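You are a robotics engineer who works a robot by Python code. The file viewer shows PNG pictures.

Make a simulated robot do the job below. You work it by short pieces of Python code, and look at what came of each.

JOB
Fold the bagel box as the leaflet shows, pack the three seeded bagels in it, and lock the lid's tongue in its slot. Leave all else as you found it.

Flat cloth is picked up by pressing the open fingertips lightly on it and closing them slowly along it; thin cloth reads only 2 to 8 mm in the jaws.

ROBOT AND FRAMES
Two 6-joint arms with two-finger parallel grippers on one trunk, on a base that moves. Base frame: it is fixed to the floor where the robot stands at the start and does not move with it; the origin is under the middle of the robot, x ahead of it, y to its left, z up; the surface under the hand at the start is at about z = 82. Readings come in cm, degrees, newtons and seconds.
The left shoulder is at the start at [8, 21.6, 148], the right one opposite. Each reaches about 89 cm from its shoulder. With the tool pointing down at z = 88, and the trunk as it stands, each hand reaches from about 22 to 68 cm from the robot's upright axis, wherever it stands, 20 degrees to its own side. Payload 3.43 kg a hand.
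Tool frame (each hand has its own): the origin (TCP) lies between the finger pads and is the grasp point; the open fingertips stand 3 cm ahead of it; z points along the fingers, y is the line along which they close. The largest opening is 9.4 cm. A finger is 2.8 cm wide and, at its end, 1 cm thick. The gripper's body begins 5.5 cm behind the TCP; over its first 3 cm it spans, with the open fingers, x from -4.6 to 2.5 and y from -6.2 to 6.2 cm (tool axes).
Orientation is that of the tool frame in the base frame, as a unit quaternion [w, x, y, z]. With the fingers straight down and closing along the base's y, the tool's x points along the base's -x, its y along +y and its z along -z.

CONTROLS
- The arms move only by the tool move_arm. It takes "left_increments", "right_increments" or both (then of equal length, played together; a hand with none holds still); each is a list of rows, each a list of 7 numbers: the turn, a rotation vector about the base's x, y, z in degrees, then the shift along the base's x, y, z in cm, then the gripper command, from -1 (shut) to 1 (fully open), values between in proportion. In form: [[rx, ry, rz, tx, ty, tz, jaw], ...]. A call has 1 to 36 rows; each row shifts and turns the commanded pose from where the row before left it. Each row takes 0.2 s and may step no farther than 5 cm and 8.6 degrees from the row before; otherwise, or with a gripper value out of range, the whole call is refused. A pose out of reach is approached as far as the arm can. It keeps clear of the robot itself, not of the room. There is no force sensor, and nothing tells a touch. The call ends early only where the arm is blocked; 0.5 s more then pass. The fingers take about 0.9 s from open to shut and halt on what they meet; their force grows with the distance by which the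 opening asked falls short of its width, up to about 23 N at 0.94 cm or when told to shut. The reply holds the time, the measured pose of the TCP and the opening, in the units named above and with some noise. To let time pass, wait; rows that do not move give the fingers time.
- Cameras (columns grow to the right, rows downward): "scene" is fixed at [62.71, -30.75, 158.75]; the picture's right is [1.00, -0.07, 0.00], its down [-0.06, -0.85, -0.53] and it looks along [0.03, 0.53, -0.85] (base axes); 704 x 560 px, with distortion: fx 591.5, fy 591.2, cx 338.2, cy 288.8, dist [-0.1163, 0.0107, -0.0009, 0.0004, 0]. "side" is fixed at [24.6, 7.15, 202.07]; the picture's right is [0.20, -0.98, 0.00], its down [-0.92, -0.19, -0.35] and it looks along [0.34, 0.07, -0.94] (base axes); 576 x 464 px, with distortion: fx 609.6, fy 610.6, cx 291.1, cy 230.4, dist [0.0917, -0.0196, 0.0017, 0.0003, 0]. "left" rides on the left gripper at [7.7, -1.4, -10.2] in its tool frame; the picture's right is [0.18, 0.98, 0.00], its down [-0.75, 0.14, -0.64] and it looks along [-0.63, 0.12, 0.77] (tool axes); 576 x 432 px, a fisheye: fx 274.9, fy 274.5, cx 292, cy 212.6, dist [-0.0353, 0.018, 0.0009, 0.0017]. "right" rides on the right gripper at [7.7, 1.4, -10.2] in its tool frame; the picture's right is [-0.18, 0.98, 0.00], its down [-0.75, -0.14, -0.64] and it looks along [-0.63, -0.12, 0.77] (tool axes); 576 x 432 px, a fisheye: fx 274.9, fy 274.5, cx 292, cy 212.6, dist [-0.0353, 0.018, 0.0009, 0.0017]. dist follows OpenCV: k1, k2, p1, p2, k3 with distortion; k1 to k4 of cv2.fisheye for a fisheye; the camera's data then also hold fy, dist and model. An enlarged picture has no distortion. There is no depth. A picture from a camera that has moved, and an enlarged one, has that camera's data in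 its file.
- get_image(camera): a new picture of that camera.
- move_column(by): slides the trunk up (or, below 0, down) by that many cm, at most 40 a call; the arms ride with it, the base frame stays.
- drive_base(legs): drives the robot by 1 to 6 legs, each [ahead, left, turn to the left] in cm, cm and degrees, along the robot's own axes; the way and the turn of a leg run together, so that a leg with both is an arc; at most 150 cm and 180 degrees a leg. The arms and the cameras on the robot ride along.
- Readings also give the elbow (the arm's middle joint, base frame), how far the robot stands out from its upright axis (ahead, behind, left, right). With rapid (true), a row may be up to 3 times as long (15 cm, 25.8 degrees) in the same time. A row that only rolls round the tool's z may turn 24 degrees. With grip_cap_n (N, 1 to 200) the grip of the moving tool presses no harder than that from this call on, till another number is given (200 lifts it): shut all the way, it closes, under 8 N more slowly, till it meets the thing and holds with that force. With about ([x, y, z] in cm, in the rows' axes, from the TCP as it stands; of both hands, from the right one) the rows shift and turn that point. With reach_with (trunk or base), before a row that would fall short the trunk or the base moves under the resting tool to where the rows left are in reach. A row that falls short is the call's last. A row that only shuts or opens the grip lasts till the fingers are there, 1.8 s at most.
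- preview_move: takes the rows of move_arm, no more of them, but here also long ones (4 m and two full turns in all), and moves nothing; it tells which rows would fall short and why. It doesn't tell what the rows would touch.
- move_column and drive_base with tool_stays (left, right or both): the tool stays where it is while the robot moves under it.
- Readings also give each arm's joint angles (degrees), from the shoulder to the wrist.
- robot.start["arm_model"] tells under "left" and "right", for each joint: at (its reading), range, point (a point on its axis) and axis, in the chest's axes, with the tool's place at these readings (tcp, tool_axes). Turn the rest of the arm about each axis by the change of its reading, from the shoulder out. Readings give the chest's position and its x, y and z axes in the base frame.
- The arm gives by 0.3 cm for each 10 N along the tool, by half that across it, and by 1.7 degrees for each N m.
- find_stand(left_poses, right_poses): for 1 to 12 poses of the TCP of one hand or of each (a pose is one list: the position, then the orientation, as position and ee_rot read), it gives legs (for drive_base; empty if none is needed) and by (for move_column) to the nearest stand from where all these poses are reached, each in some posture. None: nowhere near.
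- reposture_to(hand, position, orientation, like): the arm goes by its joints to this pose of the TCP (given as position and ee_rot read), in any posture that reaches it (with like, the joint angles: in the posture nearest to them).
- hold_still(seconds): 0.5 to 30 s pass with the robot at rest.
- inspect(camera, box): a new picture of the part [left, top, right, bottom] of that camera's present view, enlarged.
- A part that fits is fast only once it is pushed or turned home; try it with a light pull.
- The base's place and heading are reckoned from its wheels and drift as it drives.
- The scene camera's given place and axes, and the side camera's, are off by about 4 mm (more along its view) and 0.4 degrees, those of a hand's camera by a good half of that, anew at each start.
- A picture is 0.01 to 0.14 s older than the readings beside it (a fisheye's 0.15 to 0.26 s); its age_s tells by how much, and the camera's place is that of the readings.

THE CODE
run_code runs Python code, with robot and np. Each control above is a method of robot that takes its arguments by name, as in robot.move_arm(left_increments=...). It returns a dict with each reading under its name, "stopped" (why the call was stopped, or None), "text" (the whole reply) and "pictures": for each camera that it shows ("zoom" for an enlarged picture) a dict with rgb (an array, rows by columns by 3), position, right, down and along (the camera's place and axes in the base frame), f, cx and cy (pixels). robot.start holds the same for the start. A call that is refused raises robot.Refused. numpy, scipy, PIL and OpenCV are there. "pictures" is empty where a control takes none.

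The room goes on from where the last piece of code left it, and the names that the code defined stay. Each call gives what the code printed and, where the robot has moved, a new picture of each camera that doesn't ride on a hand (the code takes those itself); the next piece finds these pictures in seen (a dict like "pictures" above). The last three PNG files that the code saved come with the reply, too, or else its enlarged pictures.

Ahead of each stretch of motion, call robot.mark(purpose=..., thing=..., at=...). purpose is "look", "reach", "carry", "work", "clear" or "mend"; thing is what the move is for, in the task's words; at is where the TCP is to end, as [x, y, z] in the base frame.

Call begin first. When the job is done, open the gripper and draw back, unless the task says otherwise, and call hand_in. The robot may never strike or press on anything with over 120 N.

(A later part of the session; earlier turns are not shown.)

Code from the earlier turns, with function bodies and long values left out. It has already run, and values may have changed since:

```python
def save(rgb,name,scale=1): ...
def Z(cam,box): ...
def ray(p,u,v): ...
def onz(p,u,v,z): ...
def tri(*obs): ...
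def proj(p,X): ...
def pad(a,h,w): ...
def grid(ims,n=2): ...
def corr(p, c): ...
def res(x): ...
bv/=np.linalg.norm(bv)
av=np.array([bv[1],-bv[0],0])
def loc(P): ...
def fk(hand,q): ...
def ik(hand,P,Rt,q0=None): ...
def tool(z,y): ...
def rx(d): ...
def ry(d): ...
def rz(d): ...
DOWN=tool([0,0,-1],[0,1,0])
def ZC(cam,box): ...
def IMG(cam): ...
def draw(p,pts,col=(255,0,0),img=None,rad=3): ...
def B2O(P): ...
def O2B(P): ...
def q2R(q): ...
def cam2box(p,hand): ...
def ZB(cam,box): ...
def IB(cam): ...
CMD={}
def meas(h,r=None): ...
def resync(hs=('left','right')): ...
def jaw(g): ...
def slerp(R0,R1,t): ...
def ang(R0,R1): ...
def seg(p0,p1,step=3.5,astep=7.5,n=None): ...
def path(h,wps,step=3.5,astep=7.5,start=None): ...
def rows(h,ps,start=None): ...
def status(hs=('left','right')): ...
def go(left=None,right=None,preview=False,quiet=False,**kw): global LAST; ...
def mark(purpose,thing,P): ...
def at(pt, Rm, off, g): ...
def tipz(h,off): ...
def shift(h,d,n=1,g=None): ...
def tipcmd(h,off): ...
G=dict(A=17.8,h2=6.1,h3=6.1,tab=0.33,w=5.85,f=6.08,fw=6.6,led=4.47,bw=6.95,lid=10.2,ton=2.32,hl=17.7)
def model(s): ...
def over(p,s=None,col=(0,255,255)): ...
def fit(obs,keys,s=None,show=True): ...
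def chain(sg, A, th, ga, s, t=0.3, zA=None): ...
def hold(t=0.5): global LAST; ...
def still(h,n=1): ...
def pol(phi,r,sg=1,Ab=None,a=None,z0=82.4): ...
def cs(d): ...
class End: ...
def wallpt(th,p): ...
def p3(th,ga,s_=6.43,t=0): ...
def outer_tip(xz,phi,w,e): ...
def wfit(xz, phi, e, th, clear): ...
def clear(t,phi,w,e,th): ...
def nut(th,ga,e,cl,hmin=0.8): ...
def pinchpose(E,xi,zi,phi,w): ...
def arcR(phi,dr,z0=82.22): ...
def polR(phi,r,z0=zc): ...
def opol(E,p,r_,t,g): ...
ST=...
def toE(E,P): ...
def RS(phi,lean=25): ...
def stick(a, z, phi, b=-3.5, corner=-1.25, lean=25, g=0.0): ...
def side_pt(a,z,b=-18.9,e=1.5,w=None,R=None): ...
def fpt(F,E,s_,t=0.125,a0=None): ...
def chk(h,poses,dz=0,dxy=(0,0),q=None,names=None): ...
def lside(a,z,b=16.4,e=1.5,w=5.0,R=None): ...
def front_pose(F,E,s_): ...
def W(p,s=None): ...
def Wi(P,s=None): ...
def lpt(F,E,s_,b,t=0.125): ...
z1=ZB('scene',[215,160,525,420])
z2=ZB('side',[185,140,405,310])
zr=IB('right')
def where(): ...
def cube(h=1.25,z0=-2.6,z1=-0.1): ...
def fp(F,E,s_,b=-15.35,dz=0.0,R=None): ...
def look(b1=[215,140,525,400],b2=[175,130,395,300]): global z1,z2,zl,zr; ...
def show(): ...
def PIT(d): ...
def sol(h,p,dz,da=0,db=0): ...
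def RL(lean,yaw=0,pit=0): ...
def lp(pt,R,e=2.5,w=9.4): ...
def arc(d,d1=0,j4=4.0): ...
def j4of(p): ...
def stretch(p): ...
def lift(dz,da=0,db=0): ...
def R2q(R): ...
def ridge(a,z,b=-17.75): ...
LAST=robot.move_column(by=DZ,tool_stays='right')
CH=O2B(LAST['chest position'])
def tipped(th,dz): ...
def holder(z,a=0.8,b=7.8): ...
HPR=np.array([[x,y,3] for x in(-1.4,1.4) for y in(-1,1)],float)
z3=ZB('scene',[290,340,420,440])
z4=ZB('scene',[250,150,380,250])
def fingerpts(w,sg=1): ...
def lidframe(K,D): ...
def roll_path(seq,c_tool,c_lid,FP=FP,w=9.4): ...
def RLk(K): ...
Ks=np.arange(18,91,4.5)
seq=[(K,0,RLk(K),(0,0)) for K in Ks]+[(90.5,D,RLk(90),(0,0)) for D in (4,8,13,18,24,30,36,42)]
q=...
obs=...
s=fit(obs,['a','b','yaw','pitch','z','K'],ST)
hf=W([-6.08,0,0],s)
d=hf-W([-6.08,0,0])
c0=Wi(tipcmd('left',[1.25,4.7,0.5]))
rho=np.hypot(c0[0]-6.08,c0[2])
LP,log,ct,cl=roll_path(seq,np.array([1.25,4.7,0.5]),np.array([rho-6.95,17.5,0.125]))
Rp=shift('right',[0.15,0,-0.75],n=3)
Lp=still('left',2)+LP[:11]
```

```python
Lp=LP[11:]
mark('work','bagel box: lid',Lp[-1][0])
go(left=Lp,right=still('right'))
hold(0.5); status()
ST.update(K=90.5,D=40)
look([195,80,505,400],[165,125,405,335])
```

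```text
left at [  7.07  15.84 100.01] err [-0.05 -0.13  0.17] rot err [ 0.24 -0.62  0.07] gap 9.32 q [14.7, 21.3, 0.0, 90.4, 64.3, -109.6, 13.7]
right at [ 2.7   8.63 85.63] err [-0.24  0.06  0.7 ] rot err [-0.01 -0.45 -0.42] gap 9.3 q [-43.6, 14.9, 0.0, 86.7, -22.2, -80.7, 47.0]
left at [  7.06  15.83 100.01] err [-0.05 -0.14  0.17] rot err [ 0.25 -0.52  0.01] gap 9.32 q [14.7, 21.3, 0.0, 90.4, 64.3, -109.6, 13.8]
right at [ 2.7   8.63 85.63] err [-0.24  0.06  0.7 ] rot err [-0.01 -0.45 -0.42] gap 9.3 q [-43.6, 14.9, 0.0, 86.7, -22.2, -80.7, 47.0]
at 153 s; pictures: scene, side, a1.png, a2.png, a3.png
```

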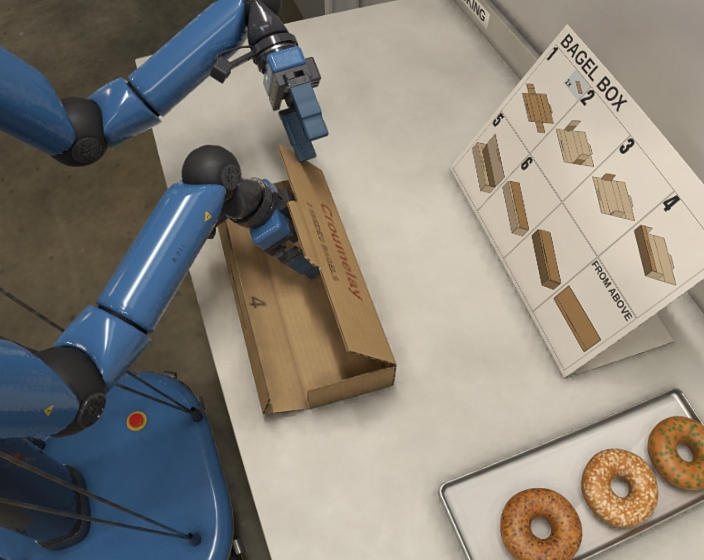

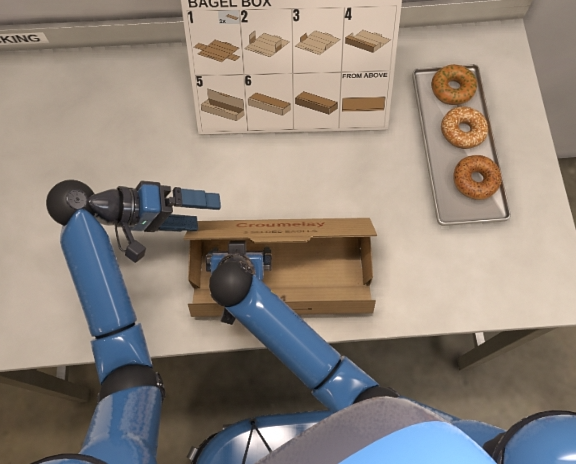

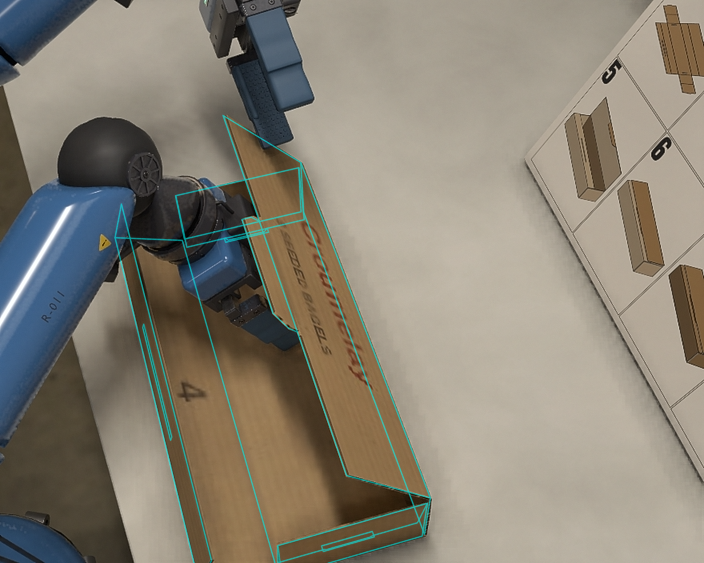

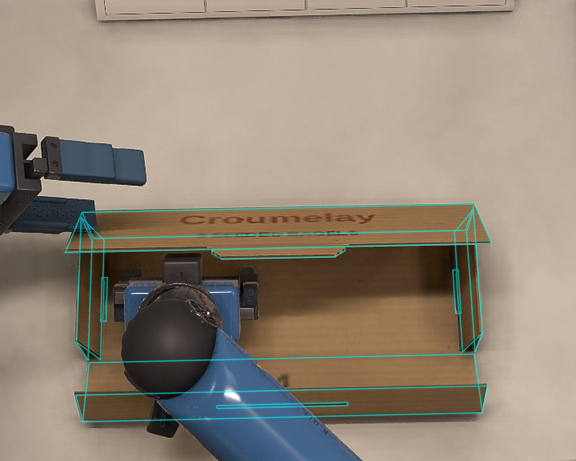

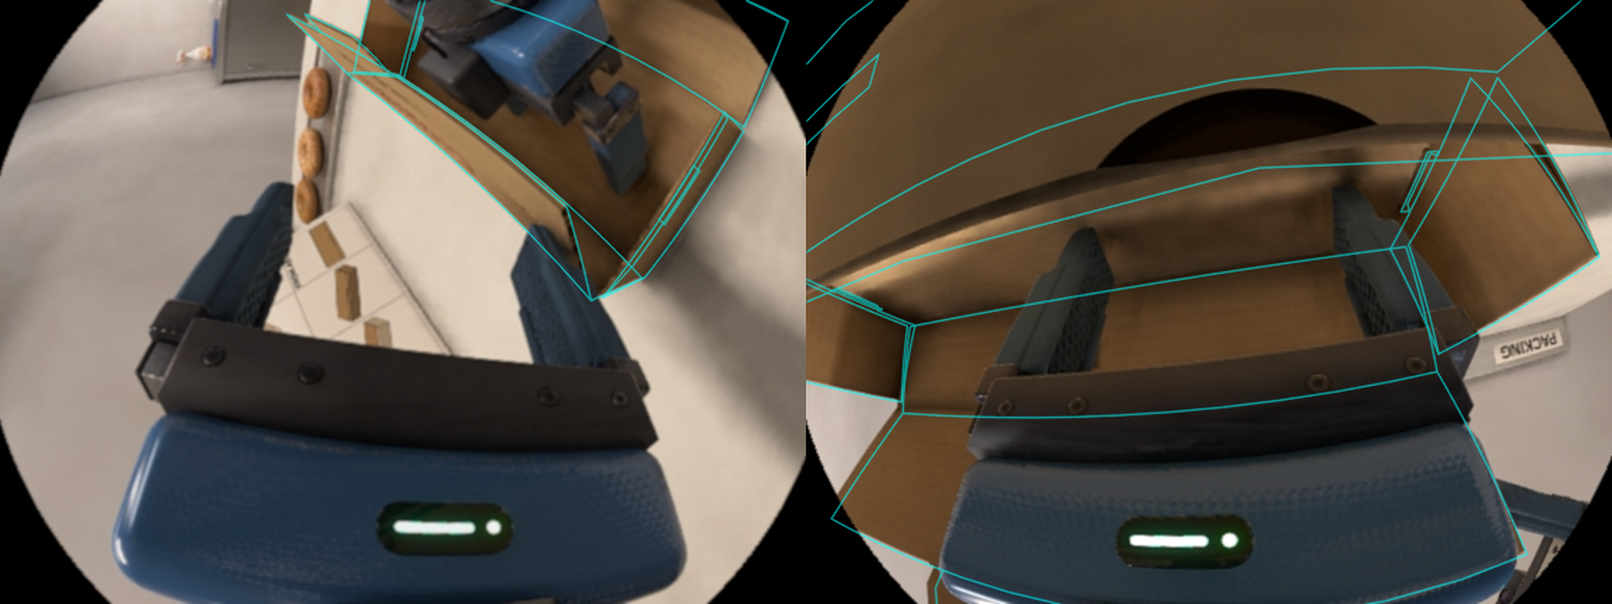

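```python
RLf=RLk(90)
seq2=[(K,D,RLf,(0,0)) for K,D in ((89,46),(88,50),(88,57),(87,65),(83,74),(76,85),(68,96),(59,106),(50,115),(43,121))]
LP2,log2,ct2,cl2=roll_path(seq2,ct,cl)
q=LAST['left_joint angles']
for p,l in zip(LP2,log2):
    q,e=ik('left',p[0]-CH,p[1],q); K,D=l[:2]; K1=np.array([6.08,0])+6.95*cs(K); v=np.array([5.85,6.08])-K1
    print(l,p[0].round(1),q.round(0),round(e,2),'clear of corner',round(-(v@cs(K+D-90))-0.125,2),'at s',round(v@cs(K+D),1))
def RJ(p): return rz(ST['yaw'])@PIT(p)@rz(90)@DOWN
c=CMD['right']; ax=-c[1][:,2]
hov=at(W([-1.0,0,12.5]),RJ(8),[0,1.6,3],3.3)
RP=path('right',[[c[0]+[-0.1,0,0.9],c[1],9.4,0.5],[c[0]+[0,0,0.9]+ax*2.5,c[1],9.4,2.5],[c[0]+[0,0,0.9]+ax*9.5,c[1],8.5],[c[0]+[0,-1,0.9]+ax*13.5,slerp(c[1],hov[1],0.08),7.5],[np.array([-4.5,3.5,100]),slerp(c[1],hov[1],0.55),5],hov])
q=LAST['right_joint angles']
for p in RP:
    q,e=ik('right',p[0]-CH,p[1],q); X=p[0]+(HPR*[1,p[2]/2+1,1])@p[1].T; Xb=np.array([Wi(x) for x in X]); print(p[0].round(1),q.round(0),round(e,2),'tip dist from lid hinge',np.hypot(Xb[:,0]-6.08,Xb[:,2]-6.95).min().round(1))
```

```text
(89, 46, array([1.2, 5.6, 2.9]), array([ 5.77, 15.76,  0.12])) [ 7.1 16.  99.7] [  15.   21.    0.   90.   65. -110.   14.] 0.0 clear of corner 0.74 at s -0.4
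(88, 50, array([1.2, 5.6, 2.9]), array([ 5.77, 15.76,  0.12])) [ 7.  16.  99.4] [  15.   21.    0.   90.   64. -110.   13.] 0.0 clear of corner 0.83 at s -0.2
(88, 57, array([1.2, 5.6, 2.9]), array([ 5.77, 15.76,  0.12])) [ 6.6 16.  98.9] [  15.   20.    0.   91.   64. -110.   13.] 0.0 clear of corner 0.86 at s -0.1
(87, 65, array([1.2, 5.6, 2.9]), array([ 5.77, 15.76,  0.12])) [ 6.3 16.  98.3] [  16.   19.    0.   91.   64. -109.   12.] 0.0 clear of corner 0.91 at s 0.1
(83, 74, array([1.2, 5.6, 2.9]), array([ 5.77, 15.76,  0.12])) [ 6.6 16.  97.8] [  15.   19.    0.   89.   64. -109.   11.] 0.0 clear of corner 1.05 at s 0.7
(76, 85, array([1.2, 5.6, 2.9]), array([ 5.77, 15.76,  0.12])) [ 7.3 16.  97.3] [  15.   20.    0.   87.   63. -108.   10.] 0.0 clear of corner 1.12 at s 1.6
(68, 96, array([1.2, 5.6, 2.9]), array([ 5.77, 15.76,  0.12])) [ 8.1 15.9 96.7] [  15.   21.    0.   84.   63. -107.    8.] 0.0 clear of corner 1.01 at s 2.6
(59, 106, array([1.2, 5.6, 2.9]), array([ 5.77, 15.76,  0.12])) [ 9.  15.9 96.1] [  15.   23.    0.   81.   62. -106.    7.] 0.0 clear of corner 0.74 at s 3.7
(50, 115, array([1.2, 5.6, 2.9]), array([ 5.77, 15.76,  0.12])) [ 9.9 15.8 95.5] [  14.   24.    0.   78.   62. -105.    5.] 0.0 clear of corner 0.36 at s 4.7
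(43, 121, array([1.2, 5.6, 2.9]), array([ 5.77, 15.76,  0.12])) [10.6 15.8 95. ] [  14.   25.    0.   75.   61. -104.    4.] 0.0 clear of corner 0.05 at s 5.5
[ 2.9  8.6 85.4] [-44.  15.   0.  87. -22. -81.  46.] 0.0 tip dist from lid hinge 6.8
[ 2.8  8.6 85.8] [-44.  15.   0.  87. -22. -81.  46.] 0.0 tip dist from lid hinge 6.5
[ 1.7  8.6 88. ] [-45.  14.   0.  92. -22. -86.  46.] 0.0 tip dist from lid hinge 5.8
[ 0.5  8.7 90. ] [-46.  14.   0.  97. -22. -90.  45.] 0.0 tip dist from lid hinge 6.2
[-0.6  8.8 92. ] [-47.  13.   0. 101. -23. -94.  45.] 0.0 tip dist from lid hinge 7.3
[-1.8  8.8 94.1] [-48.  13.   0. 105. -23. -98.  44.] 0.0 tip dist from lid hinge 8.9
[-2.8  8.4 95.8] [ -49.   13.    0.  109.  -23. -101.   39.] 0.0 tip dist from lid hinge 10.3
[-3.8  7.9 97.5] [ -49.   13.    0.  113.  -22. -105.   35.] 0.0 tip dist from lid hinge 11.8
[-3.9  7.2 97.9] [ -47.   13.    0.  115.  -20. -107.   27.] 0.0 tip dist from lid hinge 11.8
[-4.   6.5 98.3] [ -46.   13.    0.  116.  -17. -108.   18.] 0.0 tip dist from lid hinge 11.9
[-4.2  5.7 98.8] [ -44.   13.    0.  118.  -15. -110.   10.] 0.0 tip dist from lid hinge 12.0
[-4.3  5.  99.2] [ -43.   13.    0.  119.  -13. -112.    3.] 0.0 tip dist from lid hinge 12.2
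[-4.4  4.2 99.6] [ -41.   13.    0.  120.  -11. -115.   -5.] 0.0 tip dist from lid hinge 12.5
[ -4.5   3.5 100. ] [ -40.   13.    0.  121.  -10. -115.  -13.] 0.63 tip dist from lid hinge 12.8
[-3.3  3.  99.7] [ -38.   14.    0.  118.   -8. -115.  -21.] 0.75 tip dist from lid hinge 11.7
[-2.   2.5 99.3] [ -36.   15.    0.  116.   -7. -115.  -29.] 0.89 tip dist from lid hinge 10.6
[-0.8  2.  99. ] [ -34.   17.    0.  113.   -6. -115.  -36.] 1.03 tip dist from lid hinge 9.5
[ 0.5  1.5 98.6] [ -32.   18.    0.  110.   -5. -115.  -44.] 1.16 tip dist from lid hinge 8.6
[ 1.7  1.  98.3] [ -31.   20.    0.  107.   -5. -115.  -52.] 1.26 tip dist from lid hinge 7.6
[ 2.9  0.5 97.9] [ -30.   22.    0.  103.   -5. -115.  -60.] 1.31 tip dist from lid hinge 6.8
at 153 s; pictures: none, as the robot has not moved
```

```python
def crease(K,D): 
    p=np.array([6.08,0])+6.95*cs(K)+10.2*cs(K+D); return p
def pinch(K,D,T,pitch=None,r=1.7,b=0.0,press=0.0,dg=0.0):
    psi=K+D; C=crease(K,D); phi=psi+T
    Lp_=C+r*cs(phi)+0.125*cs(phi-90); U=C-r*cs(psi)+0.125*cs(psi-90)
    pnat=psi-180+T/2; p=pnat if pitch is None else max(pitch,pnat)
    g=float(np.linalg.norm(Lp_-U))+dg; R=RJ(p)
    pt=Lp_-press*cs(psi+T/2-90)
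    return at(W([pt[0],b,pt[1]]),R,[0,(g-dg)/2,2.95],g),p
for T,pm in((0,5),(0,10),(0,15),(50,10),(90,10),(120,10)):
    p,pp=pinch(43,121,T,pm)
    for up in (0,3):
        q,e=sol('right',[p[0]+[0,0,up],p[1]],0); print(T,round(pp),up,p[0].round(1),round(p[2],2),q.round(0),round(e,2))
p,pp=pinch(50,85,170); print(pp,p[0],sol('right',p,0))
```

```text
0 5 0 [ 4.   0.5 93.5] 3.4 [ -28.   23.    0.   94.   -3. -113.  -60.] 0.0
0 5 3 [ 4.   0.5 93.5] 3.4 [ -28.   24.    0.   98.   -3. -115.  -60.] 0.94
0 10 0 [ 3.7  0.5 93.6] 3.4 [ -30.   21.    0.   98.   -6. -110.  -60.] 0.0
0 10 3 [ 3.7  0.5 93.6] 3.4 [ -30.   22.    0.  101.   -6. -115.  -60.] 0.0
0 15 0 [ 3.4  0.5 93.7] 3.4 [ -31.   18.    0.  102.   -9. -107.  -59.] 0.0
0 15 3 [ 3.4  0.5 93.7] 3.4 [ -31.   20.    0.  104.   -9. -112.  -60.] 0.0
50 10 0 [ 3.7  0.5 92.1] 3.19 [ -30.   20.    0.   97.   -6. -108.  -59.] 0.0
50 10 3 [ 3.7  0.5 92.1] 3.19 [ -30.   22.    0.  100.   -6. -113.  -60.] 0.0
90 29 0 [ 3.2  0.5 91.4] 2.58 [-35.  10.   0. 105. -17. -91. -56.] 0.0
90 29 3 [ 3.2  0.5 91.4] 2.58 [-35.  12.   0. 108. -17. -96. -58.] 0.0
120 44 0 [ 3.1  0.5 90.9] 1.92 [-39.   3.   0. 107. -29. -76. -49.] 0.0
120 44 3 [ 3.1  0.5 90.9] 1.92 [-39.   4.   0. 111. -28. -81. -52.] 0.0
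40.0 [ 5.29  0.42 95.76] (array([-35.85,   9.65,   0.  , 109.31, -23.9 , -86.2 , -56.51]), 5.13153554851375e-14)
at 153 s; pictures: none, as the robot has not moved
```

```python
c=CMD['right']; ax=-c[1][:,2]
Rmid=rz(ST['yaw'])@PIT(30)@rz(10)@DOWN
RP=still('right',1)+path('right',[[c[0]+[-0.15,0,0.9],c[1],9.4,0.5],[c[0]+[0,0,0.9]+ax*2.5,c[1],9.4,2.5],[c[0]+[0,0,0.9]+ax*9.5,c[1],8.5],[c[0]+[0,-1,0.9]+ax*13.0,Rmid,7.5]])
mark('clear','bagel box: floor',RP[-1][0])
go(left=LP2[:2],right=RP)
hold(0.5); status()
ST.update(K=88,D=48)
look([195,80,505,400],[165,125,405,335])
```

```text
left at [ 6.99 15.96 99.76] err [-0.04 -0.02  0.31] rot err [0.06 0.07 0.08] gap 9.27 q [14.7, 21.1, 0.0, 90.2, 64.4, -109.7, 13.8]
right at [-3.88  7.8  97.  ] err [-0.33 -0.11 -0.09] rot err [ 0.05 -0.15  0.36] gap 7.51 q [-49.2, 12.3, 0.0, 112.1, -24.3, -103.7, 32.3]
left at [ 6.99 15.96 99.75] err [-0.04 -0.02  0.3 ] rot err [0.06 0.07 0.08] gap 9.27 q [14.7, 21.1, 0.0, 90.2, 64.4, -109.7, 13.8]
right at [-3.86  7.69 97.02] err [-0.31 -0.22 -0.07] rot err [-0.09 -0.26 -0.03] gap 7.51 q [-49.3, 12.3, 0.0, 112.0, -24.4, -103.7, 32.5]
at 156 s; pictures: scene, side, a1.png, a2.png, a3.png
```

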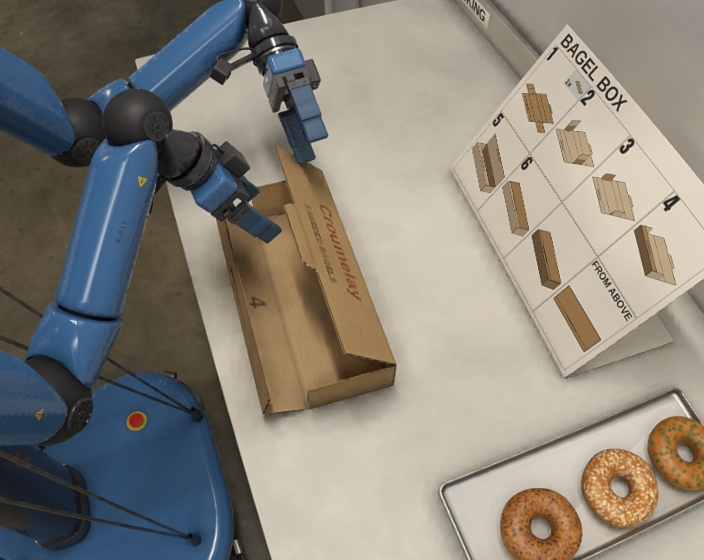

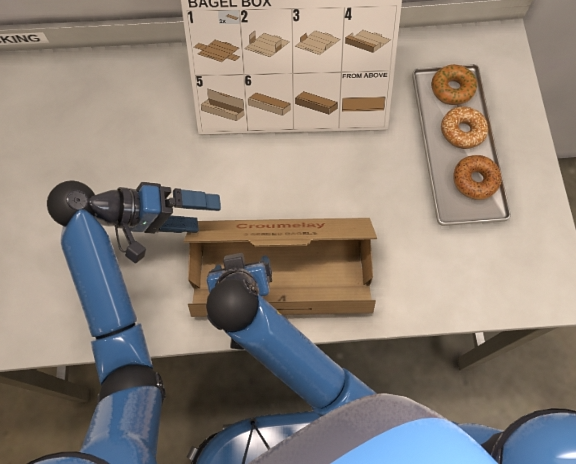

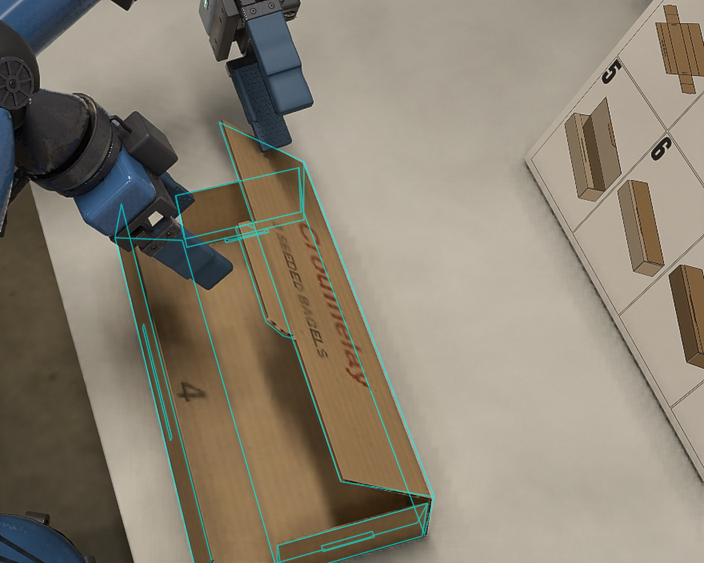

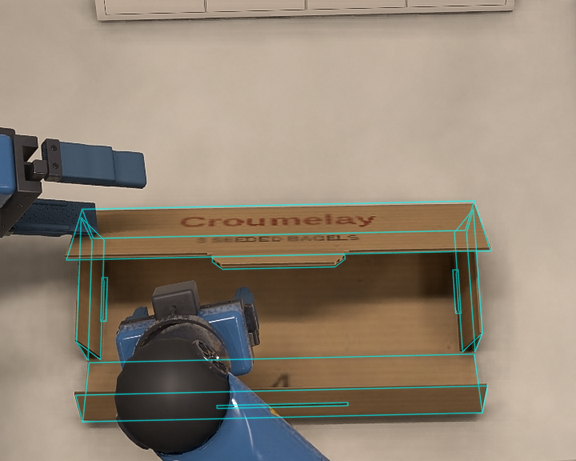

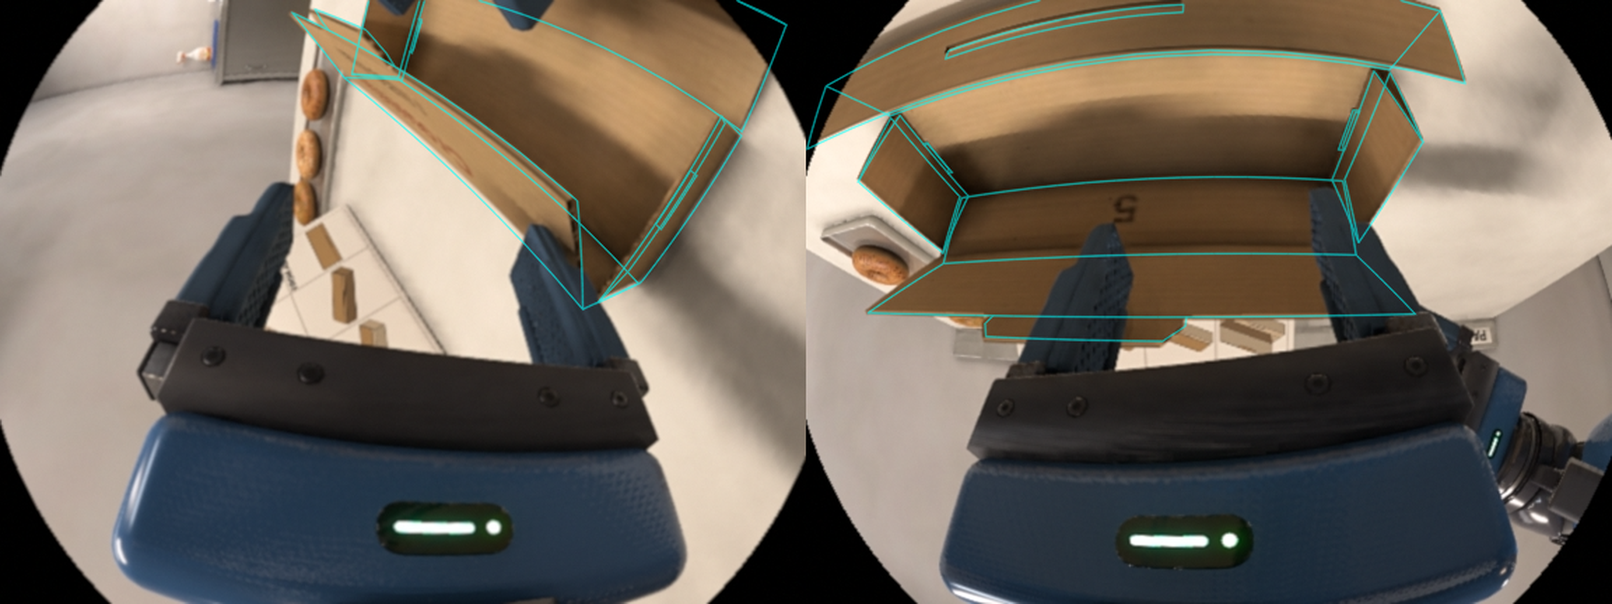

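```python
KD=[(88,55),(88,61),(87,67),(85,72),(82,77),(78,83),(74,89),(69,95),(64,101),(59,107),(54,112),(49,117),(45,120.5),(42,123.5)]
LP3,log3,ct3,cl3=roll_path([(K,D,RLf,(0,0)) for K,D in KD],ct2,cl2)
def RJ2(p,r): return rz(ST['yaw'])@PIT(p)@rz(r)@DOWN
hovp,_=pinch(43,121,0,15); hov=[hovp[0]+[-0.4,0,3.2],hovp[1],3.4]
RP=path('right',[[np.array([-6.2,6.3,97.6]),RJ2(33,32),6.0],[np.array([-6.0,3.6,97.6]),RJ2(32,60),4.5],[np.array([-2.2,1.5,97.4]),RJ2(24,83),3.6],hov])
print(len(LP3),len(RP))
q=LAST['right_joint angles']
for i in range(max(len(LP3),len(RP))):
    p=RP[min(i,len(RP)-1)]; K,D=KD[min(i,len(KD)-1)]
    q,e=ik('right',p[0]-CH,p[1],q); X=p[0]+(HPR*[1,p[2]/2+1,1])@p[1].T; Xb=np.array([Wi(x) for x in X])[:,[0,2]]
    S=np.array([np.array([6.08,0])+6.95*cs(K)+t*cs(K+D) for t in np.linspace(0,12.5,40)])
    print(i,p[0].round(1),q.round(0),round(e,2),'gap to lid',np.linalg.norm(Xb[:,None]-S[None],axis=2).min().round(1))
go(left=LP3,right=RP,preview=True)
```

```text
14 13
0 [-4.4  7.4 97.3] [ -50.   11.    0.  114.  -25. -104.   25.] 0.0 gap to lid 0.6
1 [-5.3  6.8 97.4] [ -51.   10.    0.  116.  -26. -104.   18.] 0.0 gap to lid 0.9
2 [-6.2  6.3 97.6] [ -52.    8.    0.  118.  -27. -104.   11.] 0.0 gap to lid 2.2
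3 [-6.2  5.6 97.6] [ -51.    7.    0.  119.  -27. -104.    4.] 0.0 gap to lid 2.4
4 [-6.1  5.  97.6] [ -50.    7.    0.  120.  -26. -104.   -4.] 0.0 gap to lid 2.8
5 [-6.   4.3 97.6] [ -50.    6.    0.  121.  -26. -105.  -12.] 0.0 gap to lid 3.3
6 [-6.   3.6 97.6] [ -49.    6.    0.  122.  -26. -105.  -20.] 0.0 gap to lid 3.9
7 [-5.   3.1 97.6] [ -46.    7.    0.  121.  -23. -105.  -27.] 0.0 gap to lid 4.0
8 [-4.1  2.6 97.5] [ -44.    8.    0.  120.  -21. -107.  -34.] 0.0 gap to lid 4.3
9 [-3.2  2.  97.4] [ -41.    9.    0.  119.  -19. -108.  -42.] 0.0 gap to lid 4.6
10 [-2.2  1.5 97.4] [ -39.   11.    0.  117.  -17. -109.  -49.] 0.0 gap to lid 4.9
11 [ 0.4  1.  97.1] [ -35.   15.    0.  112.  -13. -111.  -55.] 0.0 gap to lid 3.8
12 [ 3.   0.5 96.9] [ -31.   20.    0.  105.   -9. -112.  -60.] 0.0 gap to lid 3.0
13 [ 3.   0.5 96.9] [ -31.   20.    0.  105.   -9. -112.  -60.] 0.0 gap to lid 3.3
14 rows every row is in reach
at 156 s; pictures: scene, side
```

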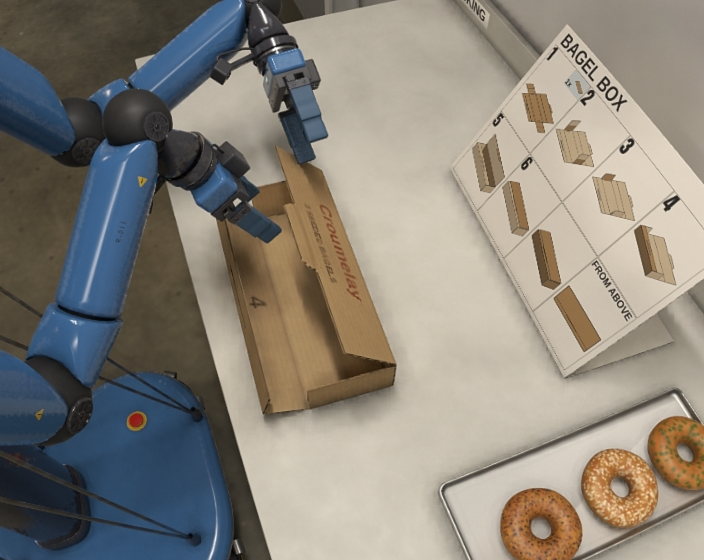

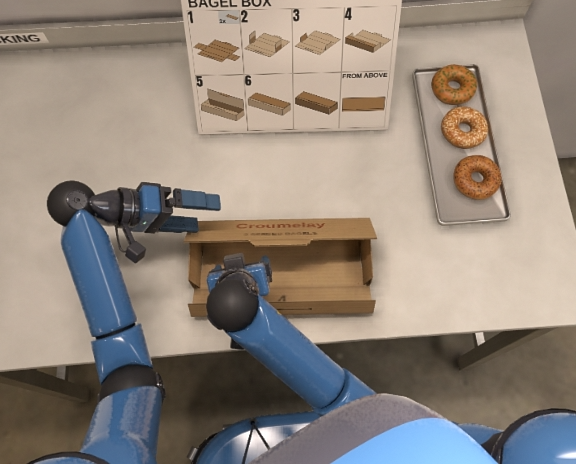

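```python
RP=path('right',[[np.array([-6.2,6.3,97.6]),RJ2(33,32),6.0],[np.array([-6.0,3.6,97.6]),RJ2(32,60),4.5],[np.array([-2.2,1.5,97.4]),RJ2(24,83),3.6],hov+[1.4]])
Lp=still('left',2)+LP3
mark('work','bagel box: lid',Lp[-1][0])
go(left=Lp,right=RP)
hold(0.5); status()
ST.update(K=43,D=119)
look([195,120,505,420],[165,125,405,335])
```

```text
left at [10.42 15.83 95.03] err [-0.17  0.05  0.26] rot err [-0.06  0.44  0.01] gap 9.24 q [13.5, 25.5, 0.0, 74.5, 61.5, -103.6, 4.3]
right at [ 2.86  0.49 96.94] err [-0.15 -0.02  0.06] rot err [ 0.08 -0.06  0.08] gap 3.37 q [-30.7, 19.4, 0.0, 105.5, -8.8, -112.1, -60.1]
left at [10.42 15.83 95.02] err [-0.17  0.05  0.25] rot err [-0.06  0.44  0.01] gap 9.24 q [13.5, 25.5, 0.0, 74.5, 61.5, -103.6, 4.3]
right at [ 2.86  0.5  96.93] err [-0.15 -0.01  0.05] rot err [ 0.08 -0.06  0.08] gap 3.37 q [-30.7, 19.4, 0.0, 105.5, -8.8, -112.1, -60.1]
at 160 s; pictures: scene, side, a1.png, a2.png, a3.png
```

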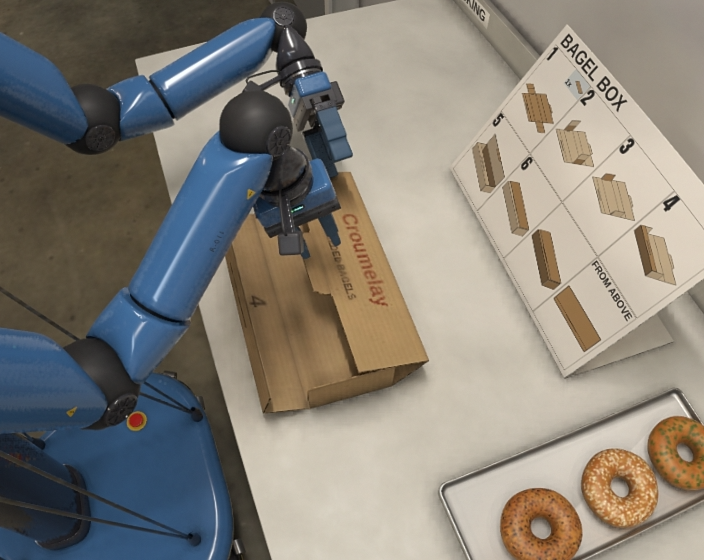

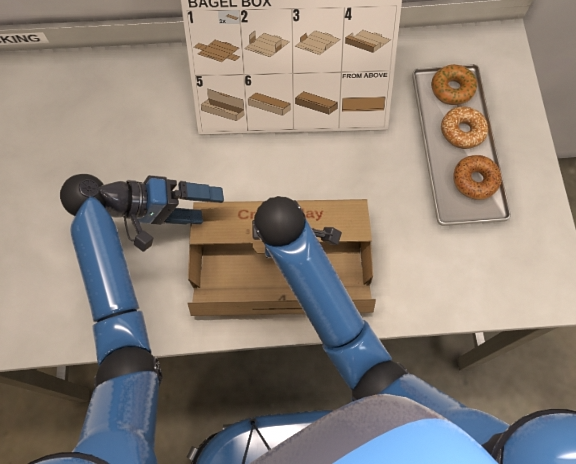

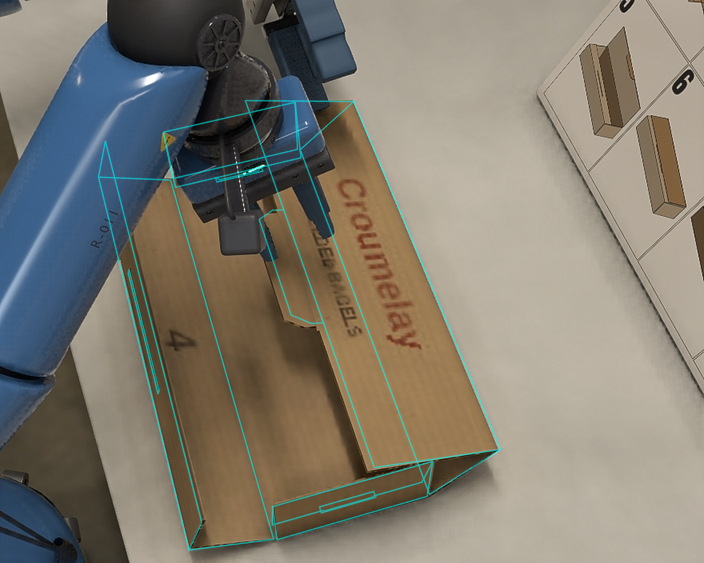

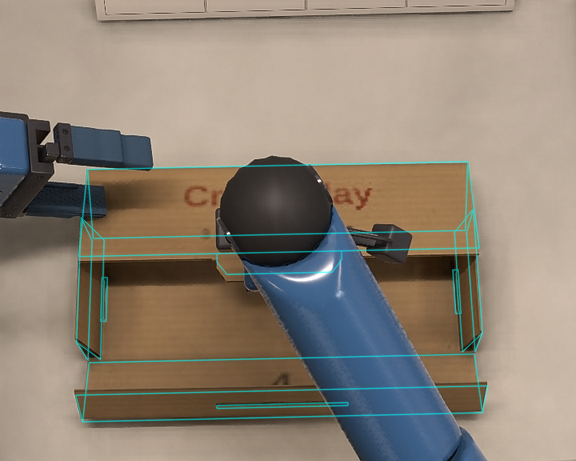

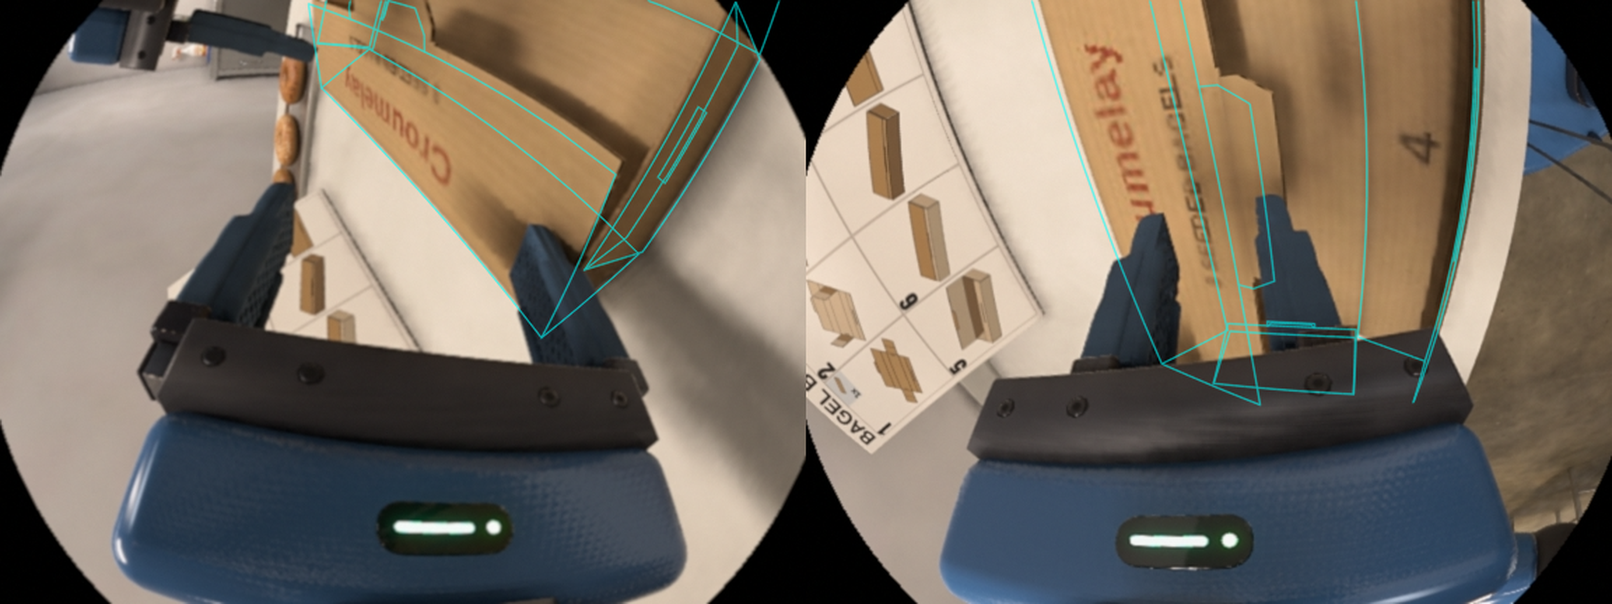

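```python
z3=ZB('right',[230,20,390,160]); z4=ZB('scene',[290,270,440,400]); z5=ZB('left',[250,0,480,200])
save(over(z3),'a1.png',1.5); save(over(z4),'a2.png',1.5); save(over(z5),'a3.png',1.5)
```

```text
at 160 s; pictures: a1.png, a2.png, a3.png
```

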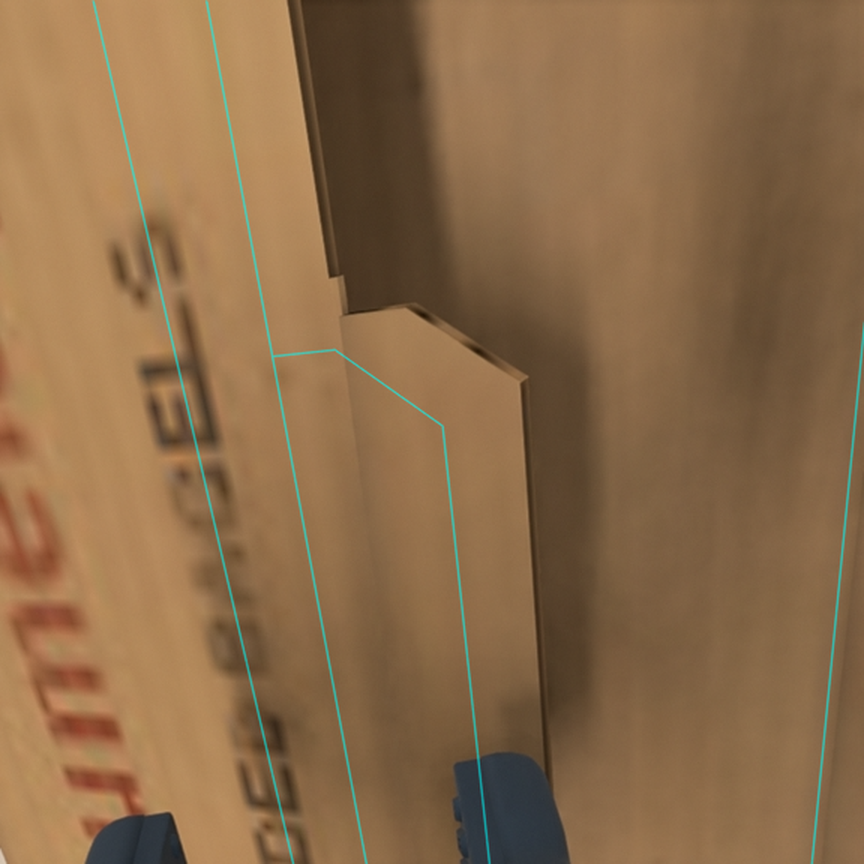

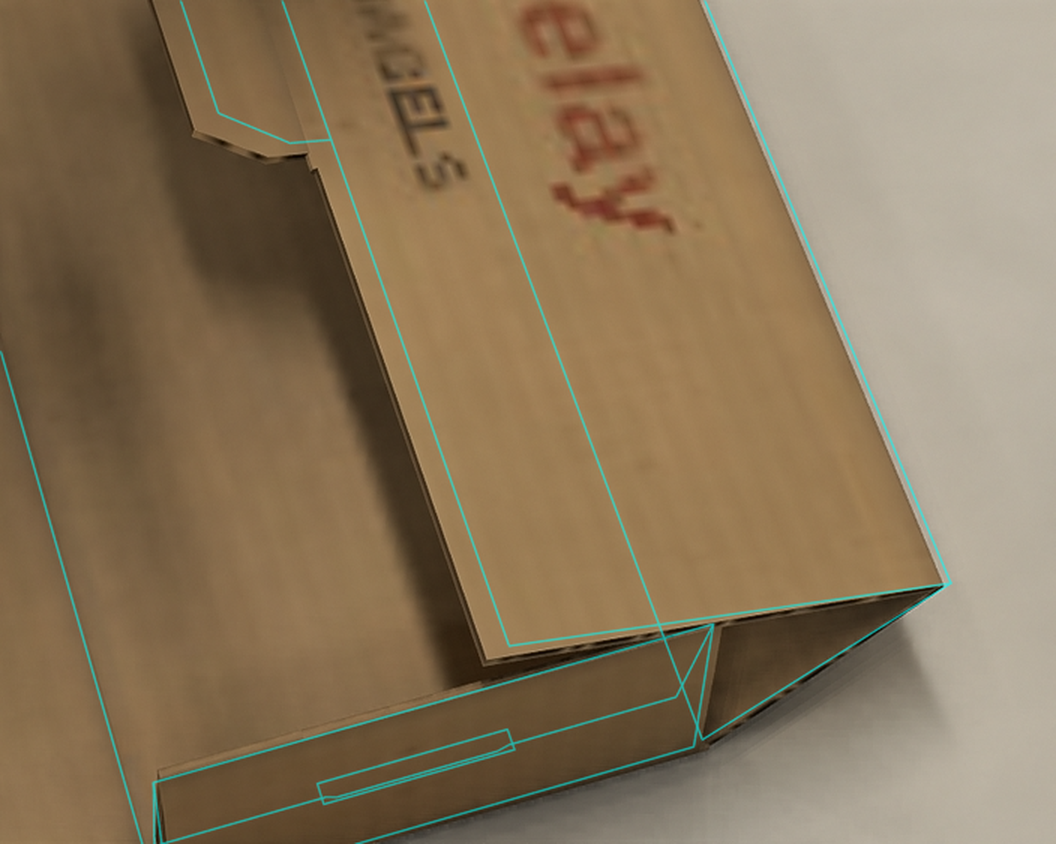

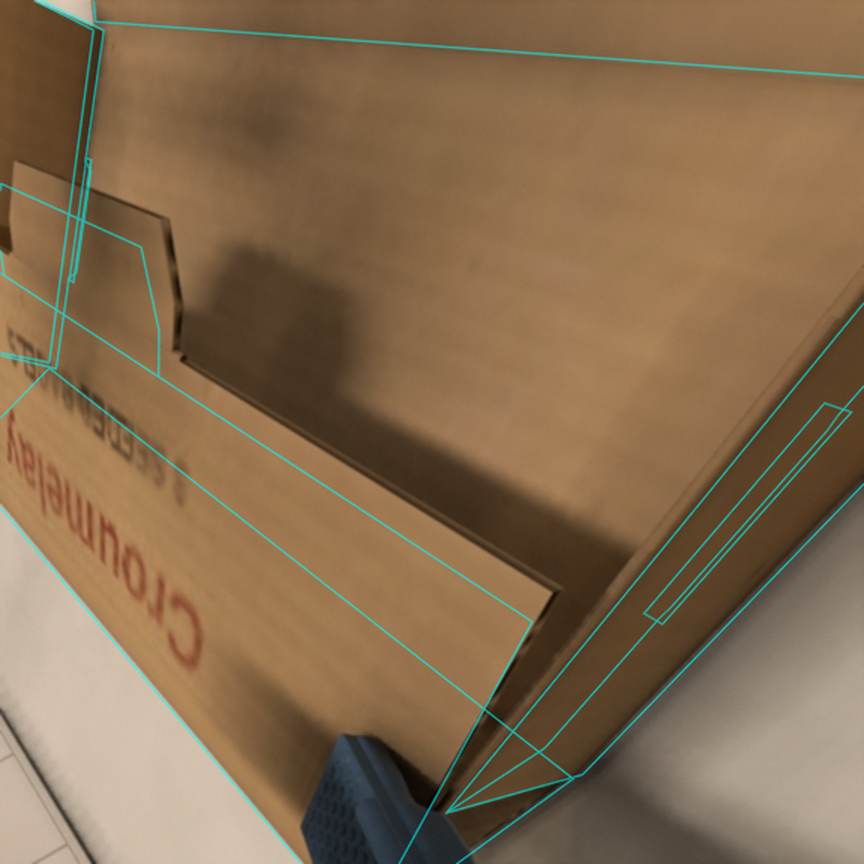

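```python
k=1.5
for nm,ob in (('T0l',[(z3,343/k,316/k),(z5,172/k,352/k)]),('T1l',[(z3,407/k,307/k),(z5,176/k,312/k)]),('T2l',[(z3,520/k,381/k),(z5,163/k,220/k)]),('T2r',[(z4,196/k,130/k),(z5,15/k,162/k)]),('K2l',[(z5,553/k,591/k),(z2,78,262)]),('K2r',[(z4,487/k,659/k),(z2,480,254)]),('K1r',[(z4,940/k,585/k),(z2,468,164)])):
    X,r=tri(*ob); print(nm,Wi(X).round(2),r)
def onb(p,u,v,b):
    o,d=ray(p,u,v); ob=Wi(o); db=Wi(o+d)-ob; return (ob+db*(b-ob[1])/db[1]).round(2)
print('T0l',onb(z3,343/k,316/k,5.5),onb(z5,172/k,352/k,5.5),'T2l',onb(z3,520/k,381/k,4.6),onb(z5,163/k,220/k,4.6))
print('K2r',onb(z4,487/k,659/k,-17.7),'K1r',onb(z4,940/k,585/k,-17.7),'RBb',onb(z4,718/k,626/k,-17.9),'K0r',onb(z4,706/k,745/k,-17.7),'RBf',onb(z4,159/k,778/k,-17.9))
print(crease(43,119))
```

```text
T0l [ 2.41 -4.88  0.78] [0.05, 0.05]
T1l [ 1.19 -4.88  1.04] [0.06, 0.06]
T2l [-1.04 -3.89  3.07] [0.17, 0.17]
T2r [-1.27 -4.63  8.18] [0.02, 0.02]
K2l [ 0.94 17.7   7.89] [0.03, 0.03]
K2r [  0.96 -17.79   7.69] [0.05, 0.05]
K1r [ 10.88 -17.74   4.81] [0.04, 0.04]
T0l [ 25.47   5.5  -81.27] [0.92 5.5  7.64] T2l [  5.97   4.6  -42.23] [-1.3   4.6   8.15]
K2r [  1.03 -17.7    7.52] K1r [ 10.93 -17.7    4.76] RBb [  5.86 -17.9    6.4 ] K0r [  6.21 -17.7   -0.41] RBf [ -5.75 -17.9    6.72]
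[1.46 7.89]
at 160 s; pictures: none, as the robot has not moved
```

```python
for nm,ob in (('T0r',[(z3,343/k,316/k),(z4,306/k,155/k)]),('T1r',[(z3,407/k,307/k),(z4,268/k,158/k)]),('T2r',[(z3,520/k,381/k),(z5,15/k,162/k)]),('T2r',[(z3,520/k,381/k),(z4,196/k,130/k),(z5,15/k,162/k)])):
    X,r=tri(*ob); print(nm,Wi(X).round(2),r)
print('T0r',onb(z3,343/k,316/k,-5.5),'T2r',onb(z3,520/k,381/k,-4.6),'T1r',onb(z3,407/k,307/k,-5.5))
print('left: T0l',onb(z5,172/k,352/k,5.5),'T2l',onb(z5,163/k,220/k,4.6),'K2l',onb(z5,553/k,591/k,17.7))
print('left tip',Wi(tipz('left',[1.15,5.5,2.95])))
```

```text
T0r [ 0.7  -5.71  7.73] [0.18, 0.18]
T1r [-0.16 -5.74  8.07] [0.2, 0.2]
T2r [-1.46 -4.84  8.07] [0.16, 0.16]
T2r [-1.39 -4.75  8.15] [0.26, 0.18, 0.1]
T0r [ 1.1  -5.5   5.67] T2r [-1.43 -4.6   6.81] T1r [ 0.14 -5.5   5.88]
left: T0l [0.92 5.5  7.64] T2l [-1.3   4.6   8.15] K2l [ 0.97 17.7   7.91]
left tip [ 5.58 15.71  6.54]
at 160 s; pictures: none, as the robot has not moved
```

```python
def pinch2(C,psi,T,g,pmin=10,r=1.65,press=0.0):
    C=np.array(C,float); phi=psi+T
    L_=C+r*cs(phi)+0.13*cs(phi-90); U=C-r*cs(psi)+0.13*cs(psi-90)
    pnat=psi-180+T/2; p=max(pmin,pnat); gn=float(np.linalg.norm(L_-U)); R=RJ(p)
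    pt=L_-press*cs(psi+T/2-90)
    half=g/2 if pnat<pmin else gn/2
    o=at(W([pt[0],0,pt[1]]),R,[0,half,2.95],g); return o
C0=[0.85,7.58]; PS=164.5
sched=[(0,3.0,0.0),(10,3.0,0.2),(22,3.0,0.3),(35,3.0,0.3),(48,2.65,0.3),(58,2.65,0.3),(67,2.65,0.3),(76,2.25,0.28),(85,2.25,0.25),(94,1.85,0.22),(103,1.85,0.18),(112,1.85,0.15)]
PP=[]
for T,g,pr in sched:
    o=pinch2(C0,PS,T,3.0 if T<55 else g,press=pr); o[2]=g; PP.append(o)
pre=[PP[0][0]+[-0.05,0,0.9],PP[0][1],3.0]
A=path('right',[pre+[1.4]])
for a_ in A: a_[2]=3.0
RP=A+[[(pre[0]+PP[0][0])/2,pre[1],3.0]]+PP
for p in RP: print(p[0].round(2),p[2])
chk('right',[pre,PP[0],PP[-1]])
Lp=shift('left',[-0.05,0,-0.2],n=2)
mark('work','bagel box: tongue',RP[-1][0])
go(left=Lp,right=RP)
hold(0.5); status()
G['bw']=6.8; G['lid']=10.35; ST.update(K=45,D=120,T=110)
look([235,150,465,400],[165,125,405,335])
```

```text
[ 3.    0.53 95.67] 3.0
[ 2.99  0.54 94.46] 3.0
[ 3.01  0.54 94.01] 3.0
[ 3.04  0.54 93.56] 3.0
[ 2.92  0.55 93.09] 3.0
[ 2.91  0.55 92.64] 3.0
[ 3.    0.54 92.27] 3.0
[ 3.17  0.53 91.92] 2.65
[ 3.17  0.53 91.74] 2.65
[ 3.05  0.54 91.59] 2.65
[ 2.95  0.54 91.45] 2.25
[ 2.86  0.55 91.33] 2.25
[ 2.78  0.55 91.2 ] 1.85
[ 2.71  0.56 91.09] 1.85
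[ 2.65  0.56 90.97] 1.85
   right  [ 3.   0.5 94.5] [ -30.   21.    0.  100.   -6. -112.  -60.] 0.0
   right  [ 3.   0.5 93.6] [ -30.   20.    0.   99.   -6. -110.  -59.] 0.0
   right  [ 2.6  0.6 91. ] [-38.   5.   0. 107. -26. -80. -51.] 0.0
left at [10.4  15.7  95.01] err [-0.14 -0.08  0.44] rot err [0.07 0.17 0.02] gap 9.24 q [13.6, 25.5, 0.0, 74.4, 61.4, -103.5, 4.0]
right at [ 2.3   0.34 91.16] err [-0.34 -0.22  0.19] rot err [ 0.03 -0.14  0.04] gap 1.95 q [-38.3, 3.7, 0.0, 107.7, -26.1, -79.9, -51.0]
left at [10.41 15.71 95.  ] err [-0.13 -0.07  0.43] rot err [0.07 0.17 0.02] gap 9.24 q [13.6, 25.5, 0.0, 74.5, 61.4, -103.5, 4.0]
right at [ 2.31  0.34 91.16] err [-0.33 -0.22  0.19] rot err [ 0.11 -0.26  0.  ] gap 1.94 q [-38.3, 3.7, 0.0, 107.7, -26.0, -79.8, -51.0]
Traceback (most recent call last):
  File "code83", line 11, in look
    z1=ZB('scene',b1); z2=ZB('side',b2); zr=IB('right'); zl=IB('left')
  File "code11", line 15, in ZB
    def ZB(cam,box): return cam2box(ZC(cam,box),cam in('left','right'))
                            ~~~~~~~^^^^^^^^^^^^^^^^^^^^^^^^^^^^^^^^^^^^
  File "code11", line 12, in cam2box
    else: Rm=rz(-YAW0); q['position']=loc(p['position'])
                                      ~~~^^^^^^^^^^^^^^^
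  File "code7", line 52, in loc
    def loc(P): d=np.array(P)-C0; return np.array([d@av,d@bv,P[2]])
                  ~~~~~~~~~~~^~~
ValueError: operands could not be broadcast together with shapes (3,) (2,)
at 164 s; pictures: scene, side, 482_zoom.png
```

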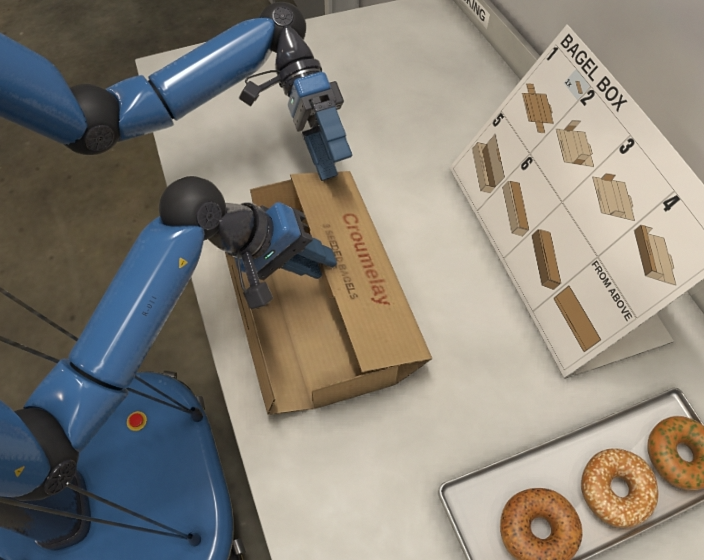

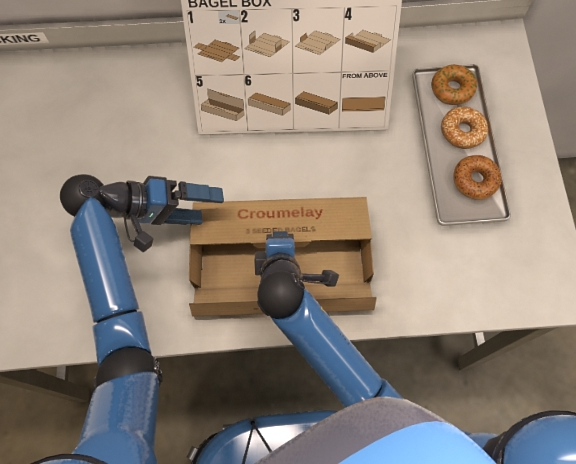

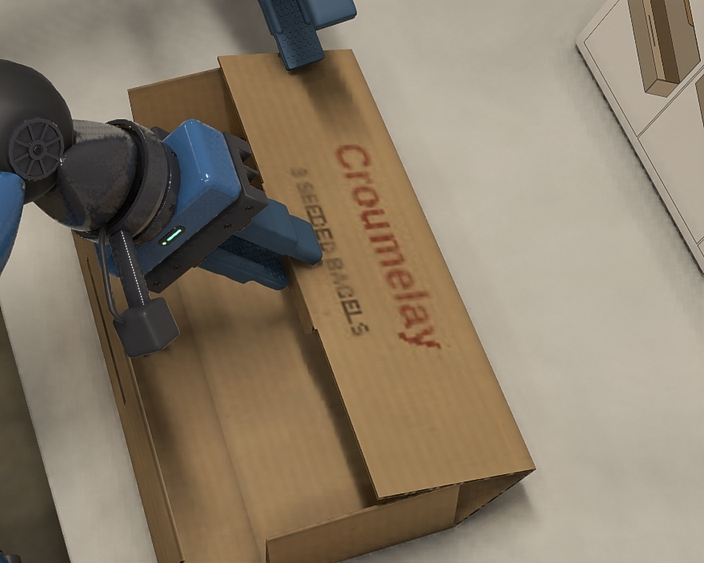

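```python
raw=ZC('scene',[290,270,440,400])
C0=np.array(raw['position'],float)-z4['position'][0]*np.array(av)-z4['position'][1]*np.array(bv); C0[2]=82.04
print(C0,av,bv,loc(raw['position']),z4['position'])
CT=[0.85,7.58]
look([235,150,465,400],[165,125,405,335])
z3=ZB('right',[190,60,400,240]); z5=ZB('left',[150,0,400,150])
save(grid([z3['rgb'],z5['rgb']]),'a2.png',1.4)
```

```text
[59.5  15.24 82.04] [0.96 0.28 0.  ] [-0.28  0.96  0.  ] [ -9.78 -45.31 158.99] [ -9.78 -45.31 158.99]
at 164 s; pictures: a1.png, a3.png, a2.png
```

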